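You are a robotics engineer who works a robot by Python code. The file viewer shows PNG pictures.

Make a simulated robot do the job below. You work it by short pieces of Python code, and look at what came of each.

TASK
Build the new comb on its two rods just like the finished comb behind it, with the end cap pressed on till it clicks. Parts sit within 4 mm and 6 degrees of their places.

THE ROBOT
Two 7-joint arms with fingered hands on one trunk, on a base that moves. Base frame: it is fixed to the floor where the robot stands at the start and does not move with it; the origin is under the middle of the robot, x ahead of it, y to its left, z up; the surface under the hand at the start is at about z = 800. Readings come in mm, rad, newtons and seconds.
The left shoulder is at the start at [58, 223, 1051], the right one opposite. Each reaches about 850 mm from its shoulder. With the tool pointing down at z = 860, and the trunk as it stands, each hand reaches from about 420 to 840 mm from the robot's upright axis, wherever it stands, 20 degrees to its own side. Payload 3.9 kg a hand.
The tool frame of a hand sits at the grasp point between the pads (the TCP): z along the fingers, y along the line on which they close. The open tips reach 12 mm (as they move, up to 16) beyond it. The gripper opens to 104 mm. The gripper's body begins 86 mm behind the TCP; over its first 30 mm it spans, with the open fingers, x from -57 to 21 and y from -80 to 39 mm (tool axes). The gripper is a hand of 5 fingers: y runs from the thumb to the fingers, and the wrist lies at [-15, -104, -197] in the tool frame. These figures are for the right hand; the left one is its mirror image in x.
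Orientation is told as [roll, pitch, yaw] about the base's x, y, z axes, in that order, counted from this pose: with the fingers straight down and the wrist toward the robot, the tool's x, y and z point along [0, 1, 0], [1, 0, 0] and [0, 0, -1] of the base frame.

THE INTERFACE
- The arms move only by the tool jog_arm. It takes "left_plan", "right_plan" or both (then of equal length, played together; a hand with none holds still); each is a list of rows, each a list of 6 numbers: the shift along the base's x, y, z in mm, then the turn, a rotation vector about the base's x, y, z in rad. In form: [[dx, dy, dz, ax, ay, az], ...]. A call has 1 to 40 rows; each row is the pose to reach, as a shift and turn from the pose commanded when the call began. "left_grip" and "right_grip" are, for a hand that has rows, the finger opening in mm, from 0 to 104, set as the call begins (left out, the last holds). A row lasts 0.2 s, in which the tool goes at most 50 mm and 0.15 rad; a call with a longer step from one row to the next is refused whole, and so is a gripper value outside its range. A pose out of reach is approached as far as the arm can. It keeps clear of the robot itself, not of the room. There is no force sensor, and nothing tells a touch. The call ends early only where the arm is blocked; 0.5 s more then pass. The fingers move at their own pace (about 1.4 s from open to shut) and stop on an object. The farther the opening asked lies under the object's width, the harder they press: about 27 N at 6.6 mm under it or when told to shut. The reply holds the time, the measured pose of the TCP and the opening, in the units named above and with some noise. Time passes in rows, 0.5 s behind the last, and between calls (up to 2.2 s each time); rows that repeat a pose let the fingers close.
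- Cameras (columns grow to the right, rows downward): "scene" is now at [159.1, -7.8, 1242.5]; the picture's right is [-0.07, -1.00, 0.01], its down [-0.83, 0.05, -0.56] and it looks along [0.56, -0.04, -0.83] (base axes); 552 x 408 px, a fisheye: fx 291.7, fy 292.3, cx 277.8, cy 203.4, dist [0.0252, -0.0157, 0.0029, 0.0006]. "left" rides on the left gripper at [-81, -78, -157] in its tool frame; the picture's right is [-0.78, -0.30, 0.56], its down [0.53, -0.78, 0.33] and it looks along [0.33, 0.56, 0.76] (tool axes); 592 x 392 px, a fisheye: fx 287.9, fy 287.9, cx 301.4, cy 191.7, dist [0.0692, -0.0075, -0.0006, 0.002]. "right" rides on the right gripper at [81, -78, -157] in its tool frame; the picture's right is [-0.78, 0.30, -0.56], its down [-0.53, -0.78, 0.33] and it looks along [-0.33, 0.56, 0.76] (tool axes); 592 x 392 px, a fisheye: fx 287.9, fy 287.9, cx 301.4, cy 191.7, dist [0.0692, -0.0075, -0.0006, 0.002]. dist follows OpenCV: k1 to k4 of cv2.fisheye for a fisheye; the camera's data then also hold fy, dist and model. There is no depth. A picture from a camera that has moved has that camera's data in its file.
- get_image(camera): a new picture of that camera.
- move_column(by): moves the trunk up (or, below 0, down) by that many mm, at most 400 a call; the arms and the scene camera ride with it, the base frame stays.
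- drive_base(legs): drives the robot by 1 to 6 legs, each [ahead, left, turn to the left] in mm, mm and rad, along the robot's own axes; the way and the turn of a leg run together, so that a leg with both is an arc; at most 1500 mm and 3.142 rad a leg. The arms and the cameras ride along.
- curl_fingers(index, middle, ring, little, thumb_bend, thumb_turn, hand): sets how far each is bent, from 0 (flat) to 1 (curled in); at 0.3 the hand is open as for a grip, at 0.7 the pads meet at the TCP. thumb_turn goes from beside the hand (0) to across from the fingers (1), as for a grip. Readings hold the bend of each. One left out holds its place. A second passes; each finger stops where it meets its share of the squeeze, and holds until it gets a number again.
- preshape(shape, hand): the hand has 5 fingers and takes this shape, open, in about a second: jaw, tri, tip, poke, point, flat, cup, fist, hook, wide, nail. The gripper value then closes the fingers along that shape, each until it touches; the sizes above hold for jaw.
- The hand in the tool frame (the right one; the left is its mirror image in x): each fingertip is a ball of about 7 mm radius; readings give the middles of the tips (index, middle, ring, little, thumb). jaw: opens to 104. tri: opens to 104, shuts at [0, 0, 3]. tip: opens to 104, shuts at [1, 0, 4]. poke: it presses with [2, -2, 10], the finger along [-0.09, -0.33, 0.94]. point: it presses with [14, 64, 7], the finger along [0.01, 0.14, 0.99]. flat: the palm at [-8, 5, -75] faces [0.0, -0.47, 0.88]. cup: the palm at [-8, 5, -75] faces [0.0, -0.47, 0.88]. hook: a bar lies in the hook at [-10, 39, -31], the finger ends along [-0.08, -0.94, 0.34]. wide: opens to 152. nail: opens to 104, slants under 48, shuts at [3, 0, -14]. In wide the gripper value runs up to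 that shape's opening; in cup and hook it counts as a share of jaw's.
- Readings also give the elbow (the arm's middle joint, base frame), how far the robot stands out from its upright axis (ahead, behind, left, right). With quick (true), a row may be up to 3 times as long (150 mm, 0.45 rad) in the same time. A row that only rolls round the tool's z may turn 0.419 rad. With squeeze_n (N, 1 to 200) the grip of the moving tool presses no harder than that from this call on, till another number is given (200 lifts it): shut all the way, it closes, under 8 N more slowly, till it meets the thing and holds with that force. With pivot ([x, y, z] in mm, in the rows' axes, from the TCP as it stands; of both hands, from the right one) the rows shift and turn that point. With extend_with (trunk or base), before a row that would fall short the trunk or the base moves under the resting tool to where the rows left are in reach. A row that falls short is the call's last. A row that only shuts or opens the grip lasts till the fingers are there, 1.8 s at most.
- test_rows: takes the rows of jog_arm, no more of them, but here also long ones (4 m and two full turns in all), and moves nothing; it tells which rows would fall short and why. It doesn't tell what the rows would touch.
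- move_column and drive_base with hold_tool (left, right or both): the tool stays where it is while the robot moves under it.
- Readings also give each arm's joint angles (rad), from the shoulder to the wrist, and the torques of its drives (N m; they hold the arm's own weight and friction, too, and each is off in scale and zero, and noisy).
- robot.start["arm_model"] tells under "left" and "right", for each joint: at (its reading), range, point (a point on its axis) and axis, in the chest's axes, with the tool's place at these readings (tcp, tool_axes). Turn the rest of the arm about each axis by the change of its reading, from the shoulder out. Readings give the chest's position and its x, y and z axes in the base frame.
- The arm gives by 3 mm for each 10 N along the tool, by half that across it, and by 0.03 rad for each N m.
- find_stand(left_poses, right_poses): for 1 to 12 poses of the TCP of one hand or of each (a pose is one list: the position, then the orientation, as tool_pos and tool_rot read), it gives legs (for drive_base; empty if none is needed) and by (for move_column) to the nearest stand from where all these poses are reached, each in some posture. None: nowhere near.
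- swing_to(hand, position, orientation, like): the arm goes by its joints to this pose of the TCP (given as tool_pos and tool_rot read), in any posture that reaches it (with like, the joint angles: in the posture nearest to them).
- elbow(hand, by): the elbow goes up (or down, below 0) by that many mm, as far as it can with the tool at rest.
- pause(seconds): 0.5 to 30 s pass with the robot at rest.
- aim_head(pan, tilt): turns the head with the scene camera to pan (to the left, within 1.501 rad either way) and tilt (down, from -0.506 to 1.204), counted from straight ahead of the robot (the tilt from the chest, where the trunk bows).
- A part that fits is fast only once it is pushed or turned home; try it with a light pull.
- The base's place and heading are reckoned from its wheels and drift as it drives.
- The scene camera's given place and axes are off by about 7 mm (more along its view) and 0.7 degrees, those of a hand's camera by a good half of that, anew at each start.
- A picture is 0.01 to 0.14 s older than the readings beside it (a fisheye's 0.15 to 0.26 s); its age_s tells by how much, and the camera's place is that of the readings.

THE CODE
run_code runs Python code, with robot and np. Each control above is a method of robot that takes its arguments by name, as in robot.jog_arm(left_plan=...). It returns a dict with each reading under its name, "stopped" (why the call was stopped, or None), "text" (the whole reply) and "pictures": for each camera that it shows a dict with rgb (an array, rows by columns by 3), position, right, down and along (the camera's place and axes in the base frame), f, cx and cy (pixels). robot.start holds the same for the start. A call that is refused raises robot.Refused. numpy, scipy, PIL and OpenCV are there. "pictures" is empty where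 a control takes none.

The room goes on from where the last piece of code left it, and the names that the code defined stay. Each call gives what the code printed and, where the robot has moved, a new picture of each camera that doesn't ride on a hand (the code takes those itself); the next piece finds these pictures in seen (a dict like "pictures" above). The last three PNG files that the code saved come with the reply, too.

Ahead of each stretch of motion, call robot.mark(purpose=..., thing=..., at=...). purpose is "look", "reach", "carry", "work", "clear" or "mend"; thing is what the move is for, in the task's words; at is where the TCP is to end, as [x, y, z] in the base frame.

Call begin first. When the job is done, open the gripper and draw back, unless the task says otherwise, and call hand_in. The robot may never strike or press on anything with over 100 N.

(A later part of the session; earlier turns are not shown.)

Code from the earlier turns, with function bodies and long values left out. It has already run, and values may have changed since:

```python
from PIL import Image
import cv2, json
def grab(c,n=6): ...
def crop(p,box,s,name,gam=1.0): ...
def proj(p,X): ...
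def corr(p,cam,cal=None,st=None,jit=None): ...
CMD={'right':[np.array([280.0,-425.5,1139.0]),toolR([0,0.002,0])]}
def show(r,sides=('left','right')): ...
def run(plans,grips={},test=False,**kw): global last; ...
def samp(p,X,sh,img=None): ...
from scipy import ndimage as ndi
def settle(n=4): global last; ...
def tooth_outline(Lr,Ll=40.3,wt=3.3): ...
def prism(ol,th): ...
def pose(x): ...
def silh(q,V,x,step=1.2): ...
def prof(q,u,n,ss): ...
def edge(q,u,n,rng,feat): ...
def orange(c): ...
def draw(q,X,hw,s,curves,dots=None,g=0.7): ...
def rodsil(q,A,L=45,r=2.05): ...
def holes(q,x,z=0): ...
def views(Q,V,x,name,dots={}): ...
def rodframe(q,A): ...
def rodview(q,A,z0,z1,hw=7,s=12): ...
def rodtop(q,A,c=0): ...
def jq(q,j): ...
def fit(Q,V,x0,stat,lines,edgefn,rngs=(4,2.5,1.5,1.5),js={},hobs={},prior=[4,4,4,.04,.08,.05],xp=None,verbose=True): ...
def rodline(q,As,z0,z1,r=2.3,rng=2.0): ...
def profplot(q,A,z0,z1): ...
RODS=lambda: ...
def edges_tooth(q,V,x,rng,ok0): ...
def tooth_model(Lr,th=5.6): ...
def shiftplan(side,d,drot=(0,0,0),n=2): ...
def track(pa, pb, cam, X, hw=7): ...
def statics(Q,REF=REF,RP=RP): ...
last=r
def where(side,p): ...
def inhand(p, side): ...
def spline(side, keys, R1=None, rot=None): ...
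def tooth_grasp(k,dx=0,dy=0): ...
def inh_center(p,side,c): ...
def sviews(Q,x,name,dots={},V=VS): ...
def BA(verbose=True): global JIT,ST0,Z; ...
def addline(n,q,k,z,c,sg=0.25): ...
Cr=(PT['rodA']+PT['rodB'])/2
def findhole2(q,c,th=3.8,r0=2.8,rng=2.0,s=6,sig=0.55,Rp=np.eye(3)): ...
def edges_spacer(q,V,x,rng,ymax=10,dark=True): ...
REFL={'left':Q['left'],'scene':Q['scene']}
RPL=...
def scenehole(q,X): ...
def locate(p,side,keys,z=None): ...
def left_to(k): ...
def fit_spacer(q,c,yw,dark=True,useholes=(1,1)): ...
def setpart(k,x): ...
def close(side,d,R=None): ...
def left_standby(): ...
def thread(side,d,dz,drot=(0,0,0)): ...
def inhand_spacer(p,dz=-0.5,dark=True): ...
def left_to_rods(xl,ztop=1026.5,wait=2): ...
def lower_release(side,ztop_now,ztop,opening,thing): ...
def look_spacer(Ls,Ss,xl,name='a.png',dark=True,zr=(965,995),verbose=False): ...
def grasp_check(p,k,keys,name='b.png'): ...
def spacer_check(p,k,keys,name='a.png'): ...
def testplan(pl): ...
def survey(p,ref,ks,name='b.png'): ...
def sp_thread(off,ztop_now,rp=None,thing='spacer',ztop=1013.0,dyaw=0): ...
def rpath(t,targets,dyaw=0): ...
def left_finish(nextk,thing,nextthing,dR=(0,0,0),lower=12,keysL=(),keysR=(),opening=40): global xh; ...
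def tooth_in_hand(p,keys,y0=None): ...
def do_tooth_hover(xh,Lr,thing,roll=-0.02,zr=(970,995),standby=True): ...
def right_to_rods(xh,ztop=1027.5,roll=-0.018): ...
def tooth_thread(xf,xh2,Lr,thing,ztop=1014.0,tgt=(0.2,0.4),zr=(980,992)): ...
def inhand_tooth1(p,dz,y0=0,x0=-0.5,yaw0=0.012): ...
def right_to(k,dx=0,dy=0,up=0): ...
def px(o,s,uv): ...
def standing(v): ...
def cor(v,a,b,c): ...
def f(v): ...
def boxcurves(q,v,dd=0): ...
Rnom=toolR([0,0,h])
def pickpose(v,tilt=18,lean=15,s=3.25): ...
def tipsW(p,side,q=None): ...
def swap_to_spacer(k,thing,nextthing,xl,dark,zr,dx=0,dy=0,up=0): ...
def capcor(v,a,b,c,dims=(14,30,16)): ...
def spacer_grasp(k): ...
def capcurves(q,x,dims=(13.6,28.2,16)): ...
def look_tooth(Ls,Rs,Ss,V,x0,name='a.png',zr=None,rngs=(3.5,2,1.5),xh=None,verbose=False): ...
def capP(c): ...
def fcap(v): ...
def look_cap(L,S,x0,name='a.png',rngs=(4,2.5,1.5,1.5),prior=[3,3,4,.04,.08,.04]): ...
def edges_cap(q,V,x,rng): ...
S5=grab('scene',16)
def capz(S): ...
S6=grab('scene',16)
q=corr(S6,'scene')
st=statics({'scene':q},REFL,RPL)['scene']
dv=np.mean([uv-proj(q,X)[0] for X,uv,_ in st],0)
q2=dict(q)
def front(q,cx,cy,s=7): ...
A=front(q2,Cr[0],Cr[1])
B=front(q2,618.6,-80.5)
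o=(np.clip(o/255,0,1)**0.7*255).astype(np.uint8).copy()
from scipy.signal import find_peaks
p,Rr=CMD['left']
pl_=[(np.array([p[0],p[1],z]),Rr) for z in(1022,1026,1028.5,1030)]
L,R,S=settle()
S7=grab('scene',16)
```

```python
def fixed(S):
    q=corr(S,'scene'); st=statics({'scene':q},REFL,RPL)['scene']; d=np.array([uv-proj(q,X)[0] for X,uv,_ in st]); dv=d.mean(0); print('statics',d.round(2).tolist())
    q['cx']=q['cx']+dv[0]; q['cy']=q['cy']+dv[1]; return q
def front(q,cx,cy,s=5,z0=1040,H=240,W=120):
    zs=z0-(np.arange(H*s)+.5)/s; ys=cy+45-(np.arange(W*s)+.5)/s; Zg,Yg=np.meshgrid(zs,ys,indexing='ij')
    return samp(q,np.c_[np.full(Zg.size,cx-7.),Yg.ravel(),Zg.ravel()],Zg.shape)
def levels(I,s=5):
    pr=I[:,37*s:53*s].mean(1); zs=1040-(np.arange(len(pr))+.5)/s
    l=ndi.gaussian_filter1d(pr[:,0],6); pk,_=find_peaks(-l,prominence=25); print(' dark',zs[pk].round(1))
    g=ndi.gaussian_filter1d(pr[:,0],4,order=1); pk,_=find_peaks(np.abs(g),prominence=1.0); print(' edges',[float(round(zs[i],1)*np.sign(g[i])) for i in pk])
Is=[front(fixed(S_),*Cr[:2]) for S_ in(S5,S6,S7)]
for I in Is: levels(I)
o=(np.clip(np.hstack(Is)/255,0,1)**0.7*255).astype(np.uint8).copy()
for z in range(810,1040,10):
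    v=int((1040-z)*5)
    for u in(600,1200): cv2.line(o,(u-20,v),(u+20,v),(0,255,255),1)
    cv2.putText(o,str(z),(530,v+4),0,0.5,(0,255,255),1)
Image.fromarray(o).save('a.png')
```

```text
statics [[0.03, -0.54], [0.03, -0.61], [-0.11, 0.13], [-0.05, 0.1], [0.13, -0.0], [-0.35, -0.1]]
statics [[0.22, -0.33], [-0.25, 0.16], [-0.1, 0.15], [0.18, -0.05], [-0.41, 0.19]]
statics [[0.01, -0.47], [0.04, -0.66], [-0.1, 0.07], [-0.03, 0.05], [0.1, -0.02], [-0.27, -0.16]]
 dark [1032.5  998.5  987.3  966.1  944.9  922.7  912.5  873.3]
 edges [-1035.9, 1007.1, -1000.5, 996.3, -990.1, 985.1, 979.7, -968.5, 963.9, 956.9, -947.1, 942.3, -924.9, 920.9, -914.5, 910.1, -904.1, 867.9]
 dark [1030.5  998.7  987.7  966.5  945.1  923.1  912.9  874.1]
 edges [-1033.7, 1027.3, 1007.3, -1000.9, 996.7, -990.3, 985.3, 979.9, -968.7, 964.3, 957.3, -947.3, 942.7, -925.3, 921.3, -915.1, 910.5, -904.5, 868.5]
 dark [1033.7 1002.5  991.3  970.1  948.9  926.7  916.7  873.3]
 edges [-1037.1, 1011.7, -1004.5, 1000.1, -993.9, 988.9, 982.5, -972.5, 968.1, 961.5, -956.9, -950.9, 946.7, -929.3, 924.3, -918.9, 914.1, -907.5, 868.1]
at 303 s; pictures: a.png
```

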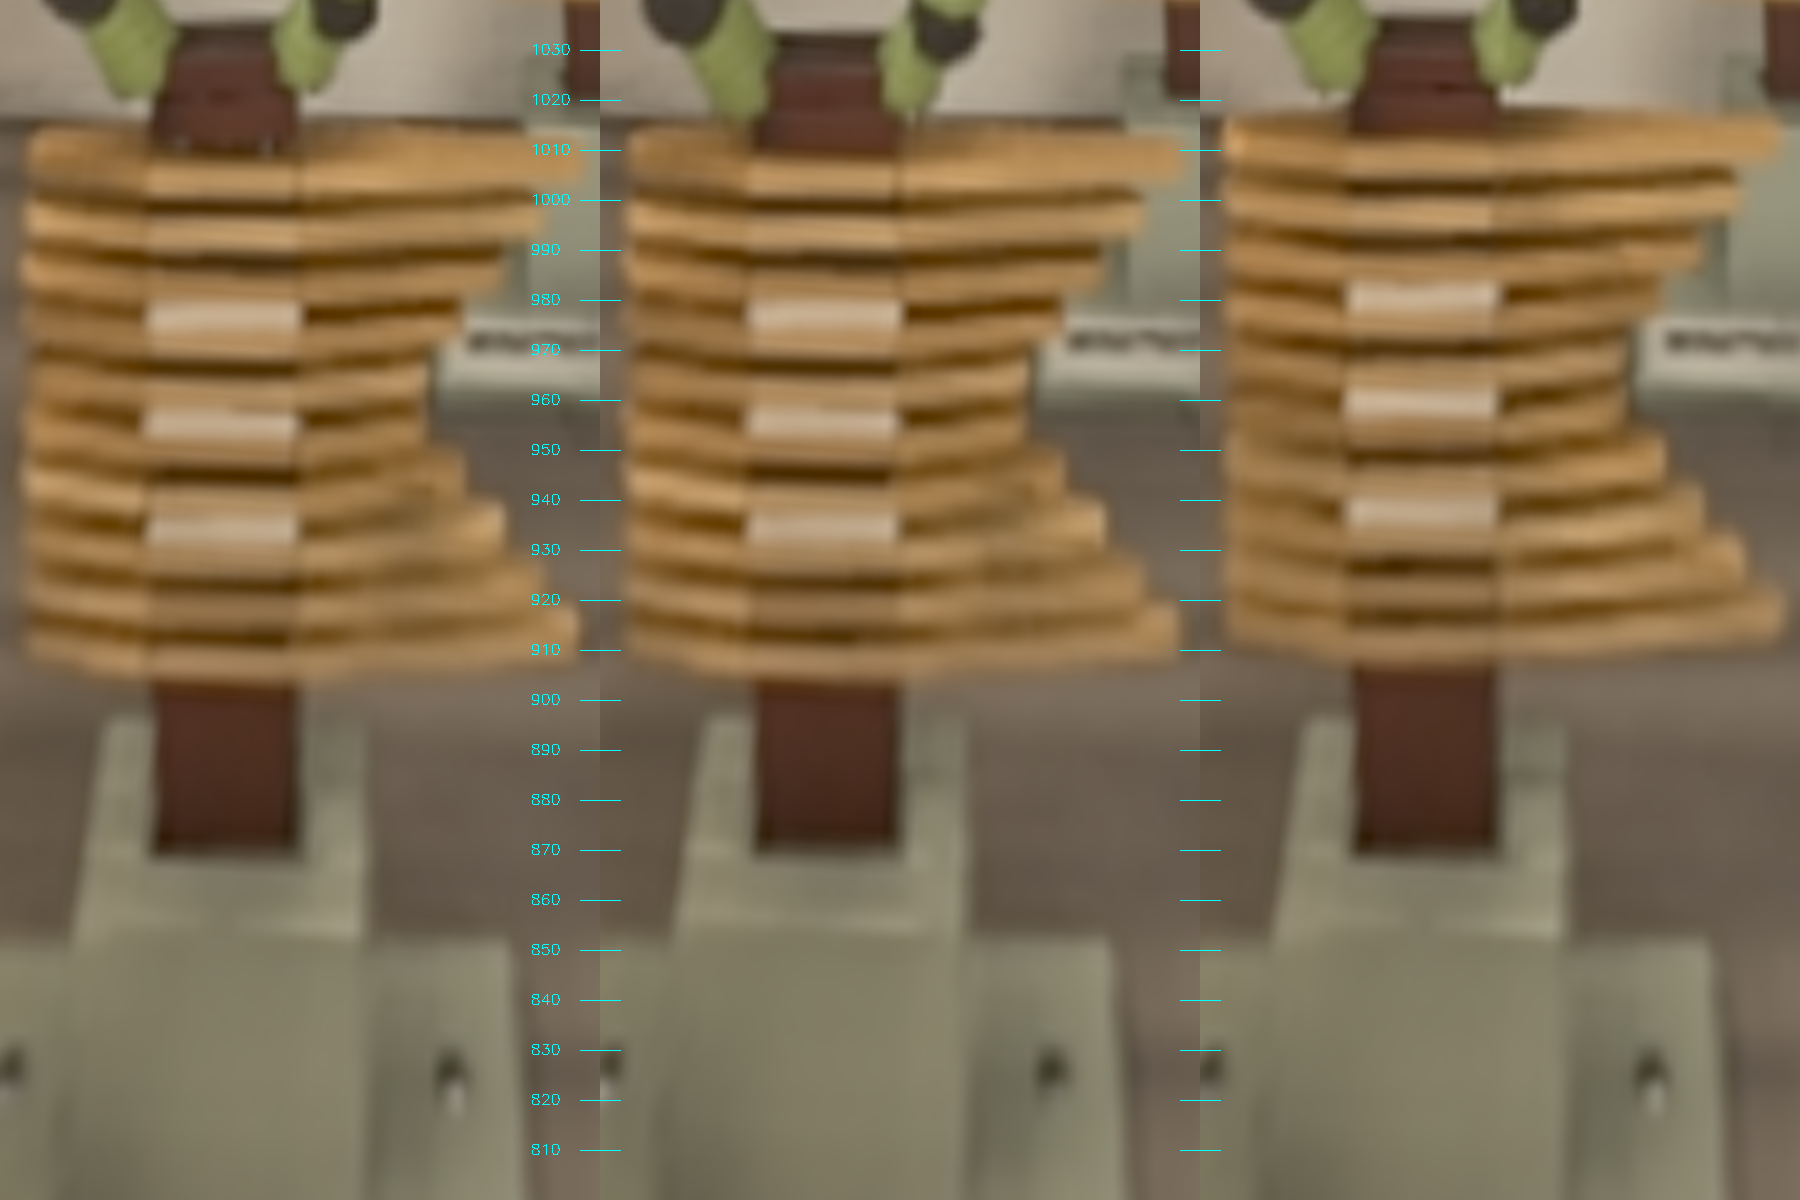

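```python
p,Rr=CMD['left']; e=np.array([p[0],p[1],1024.8])
robot.mark(purpose='carry',thing='new comb (set back down in its stand)',at=[float(v) for v in e]); r=run({'left':[(np.array([p[0],p[1],1027.0]),Rr),(e,Rr)]})
end=np.array([375,200,1040.])
robot.mark(purpose='clear',thing='end cap',at=[float(v) for v in end])
pl_=[(e,Rr)]+spline('left',[(1,e+[0,0,8]),(2,e+[0,2,26]),(3,e+[-1,18,38]),(6,[382,130,1058]),(9,end)],Rnom,(2,9))
testplan({'left':pl_}); r=run({'left':pl_},{'left':48})
L,R,S=settle(); show(last); S8=grab('scene',20); print('cap',capz(S8))
q=fixed(S8); A=front(q,*Cr[:2],s=6,H=190,W=130); B=front(q,618.6,-80.5,s=6,H=190,W=130); levels(A,6); levels(B,6)
o=(np.clip(np.hstack([A,B])/255,0,1)**0.7*255).astype(np.uint8).copy()
for z in range(860,1040,10):
    v=int((1040-z)*6); cv2.line(o,(765,v),(795,v),(0,255,255),1); cv2.putText(o,str(z),(720,v+4),0,0.5,(0,255,255),1)
Image.fromarray(o).save('a.png'); crop(grab('left',8),(0,0,592,392),2.5,'b.png',0.8);
```

```text
t 308.8 stopped None
left [375.2, 199.5, 1038.9] [0.0, 0.002, -1.572] gap 47.8 tips [[0.2, 30.7, 3.6], [8.6, -2.1, -47.2]] [0.3, -31.8, 2.2] q [1.869, 0.853, -1.164, 1.515, 2.119, -1.625, -0.735]
right [408.8, -211.5, 1011.2] [0.026, -0.049, -0.011] gap 22.4 tips [[7.8, 17.8, 4.4], [-8.3, 18.9, 4.5]] [0.5, -19.2, 2.6] q [1.998, 0.951, -1.379, 1.991, -1.861, 1.51, -2.093]
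cap (1025.17, 0.0)
statics [[0.02, -0.39], [0.28, -0.26], [-0.02, -0.3], [0.16, -0.25], [0.18, -0.17], [-0.05, -0.22]]
 dark [1018.2  998.4  987.4  966.1  945.1  922.9  912.8  872.9]
 edges [-1033.4, -1019.8, 1016.6, 1007.6, -1000.9, 996.1, -989.6, 985.4, 978.9, -974.2, -968.8, 963.6, 958.2, -947.2, 942.2, -925.4, 920.4, -914.8, 910.9, -904.1, 868.8]
 dark [1014.1 1000.2  989.2  967.4  945.1  923.8  912.9  873.4]
 edges [-1030.4, 1008.8, -1002.6, 997.9, -991.8, 987.1, 980.4, -975.6, -969.6, 965.1, 959.1, -953.8, -947.6, 942.6, 937.1, -931.6, -926.6, 921.1, -915.6, 910.2, -904.1, 868.9]
at 309 s; pictures: scene, a.png, b.png
```

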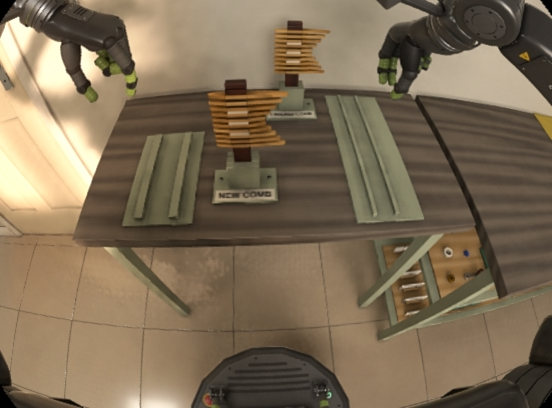

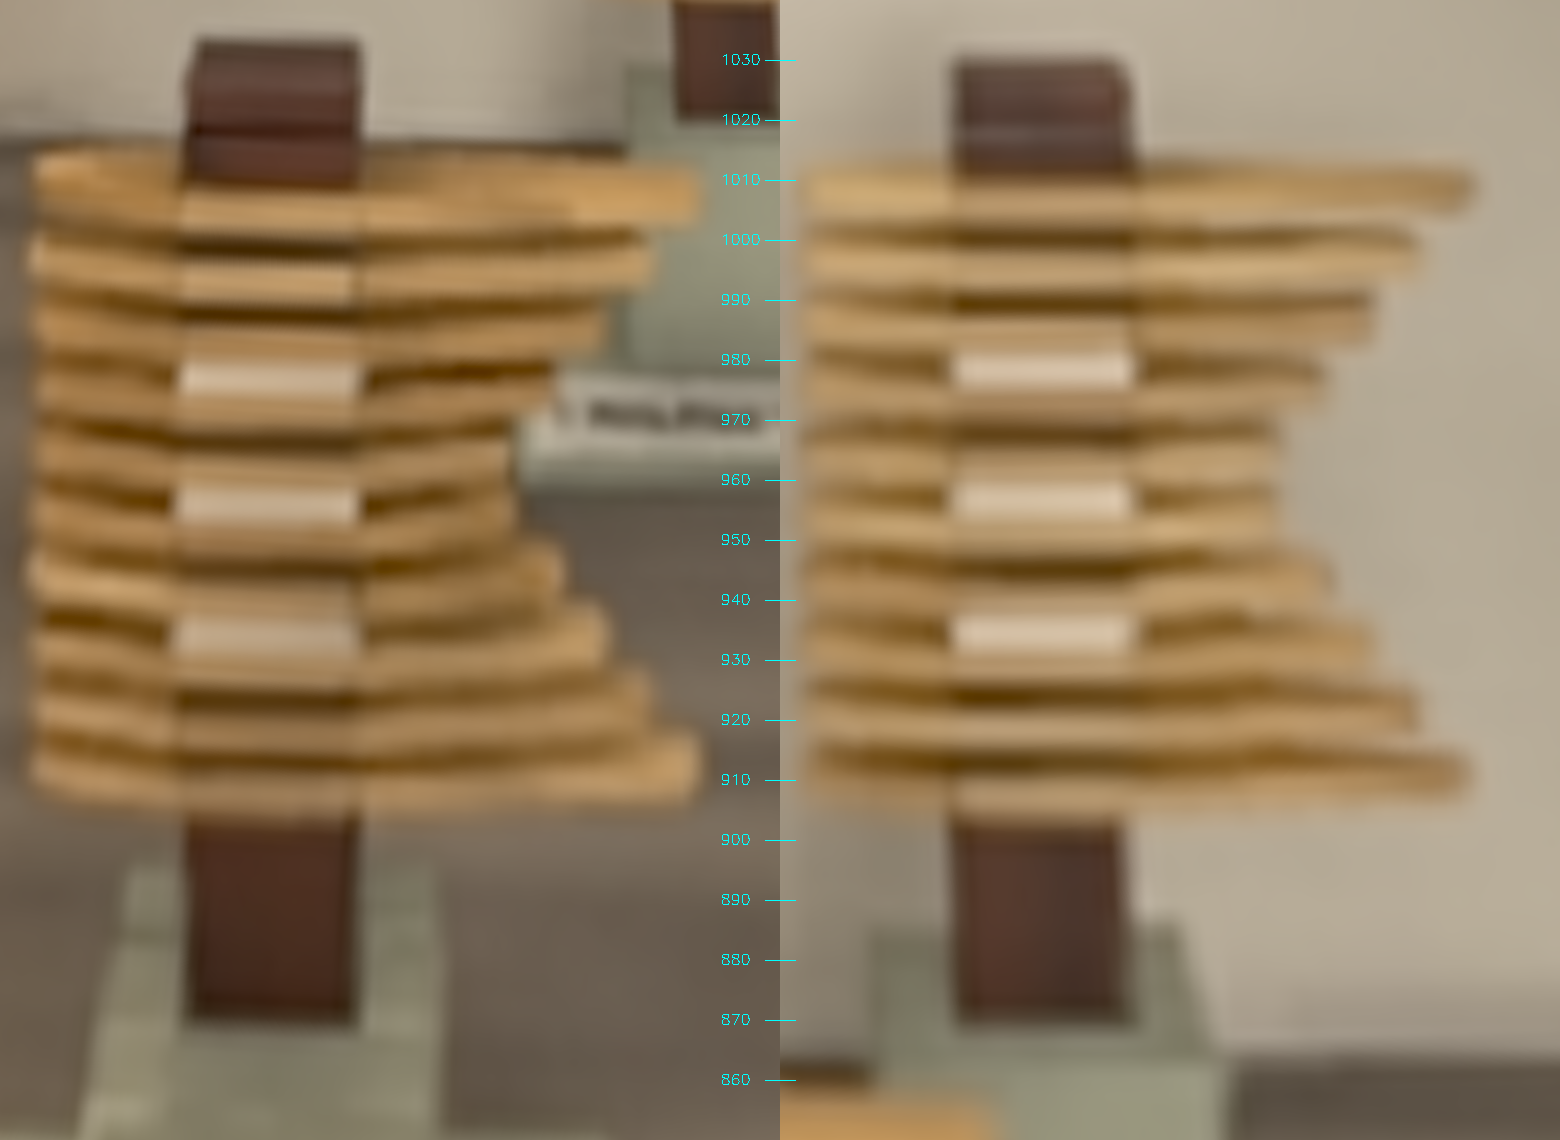

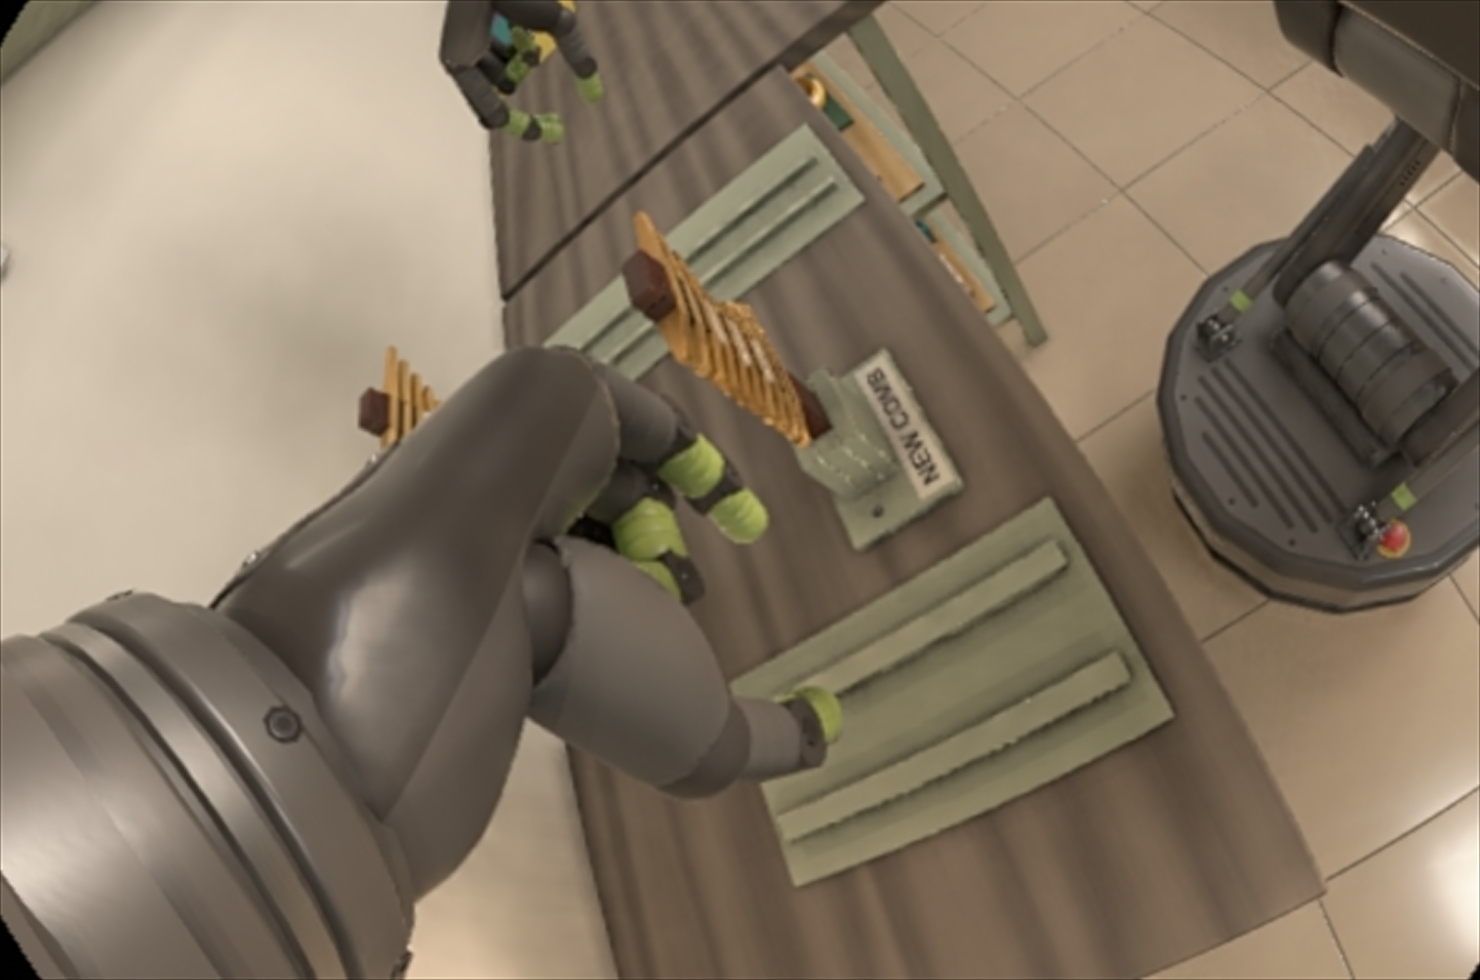

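Request:
hand_in()

```text
Handed in.
```

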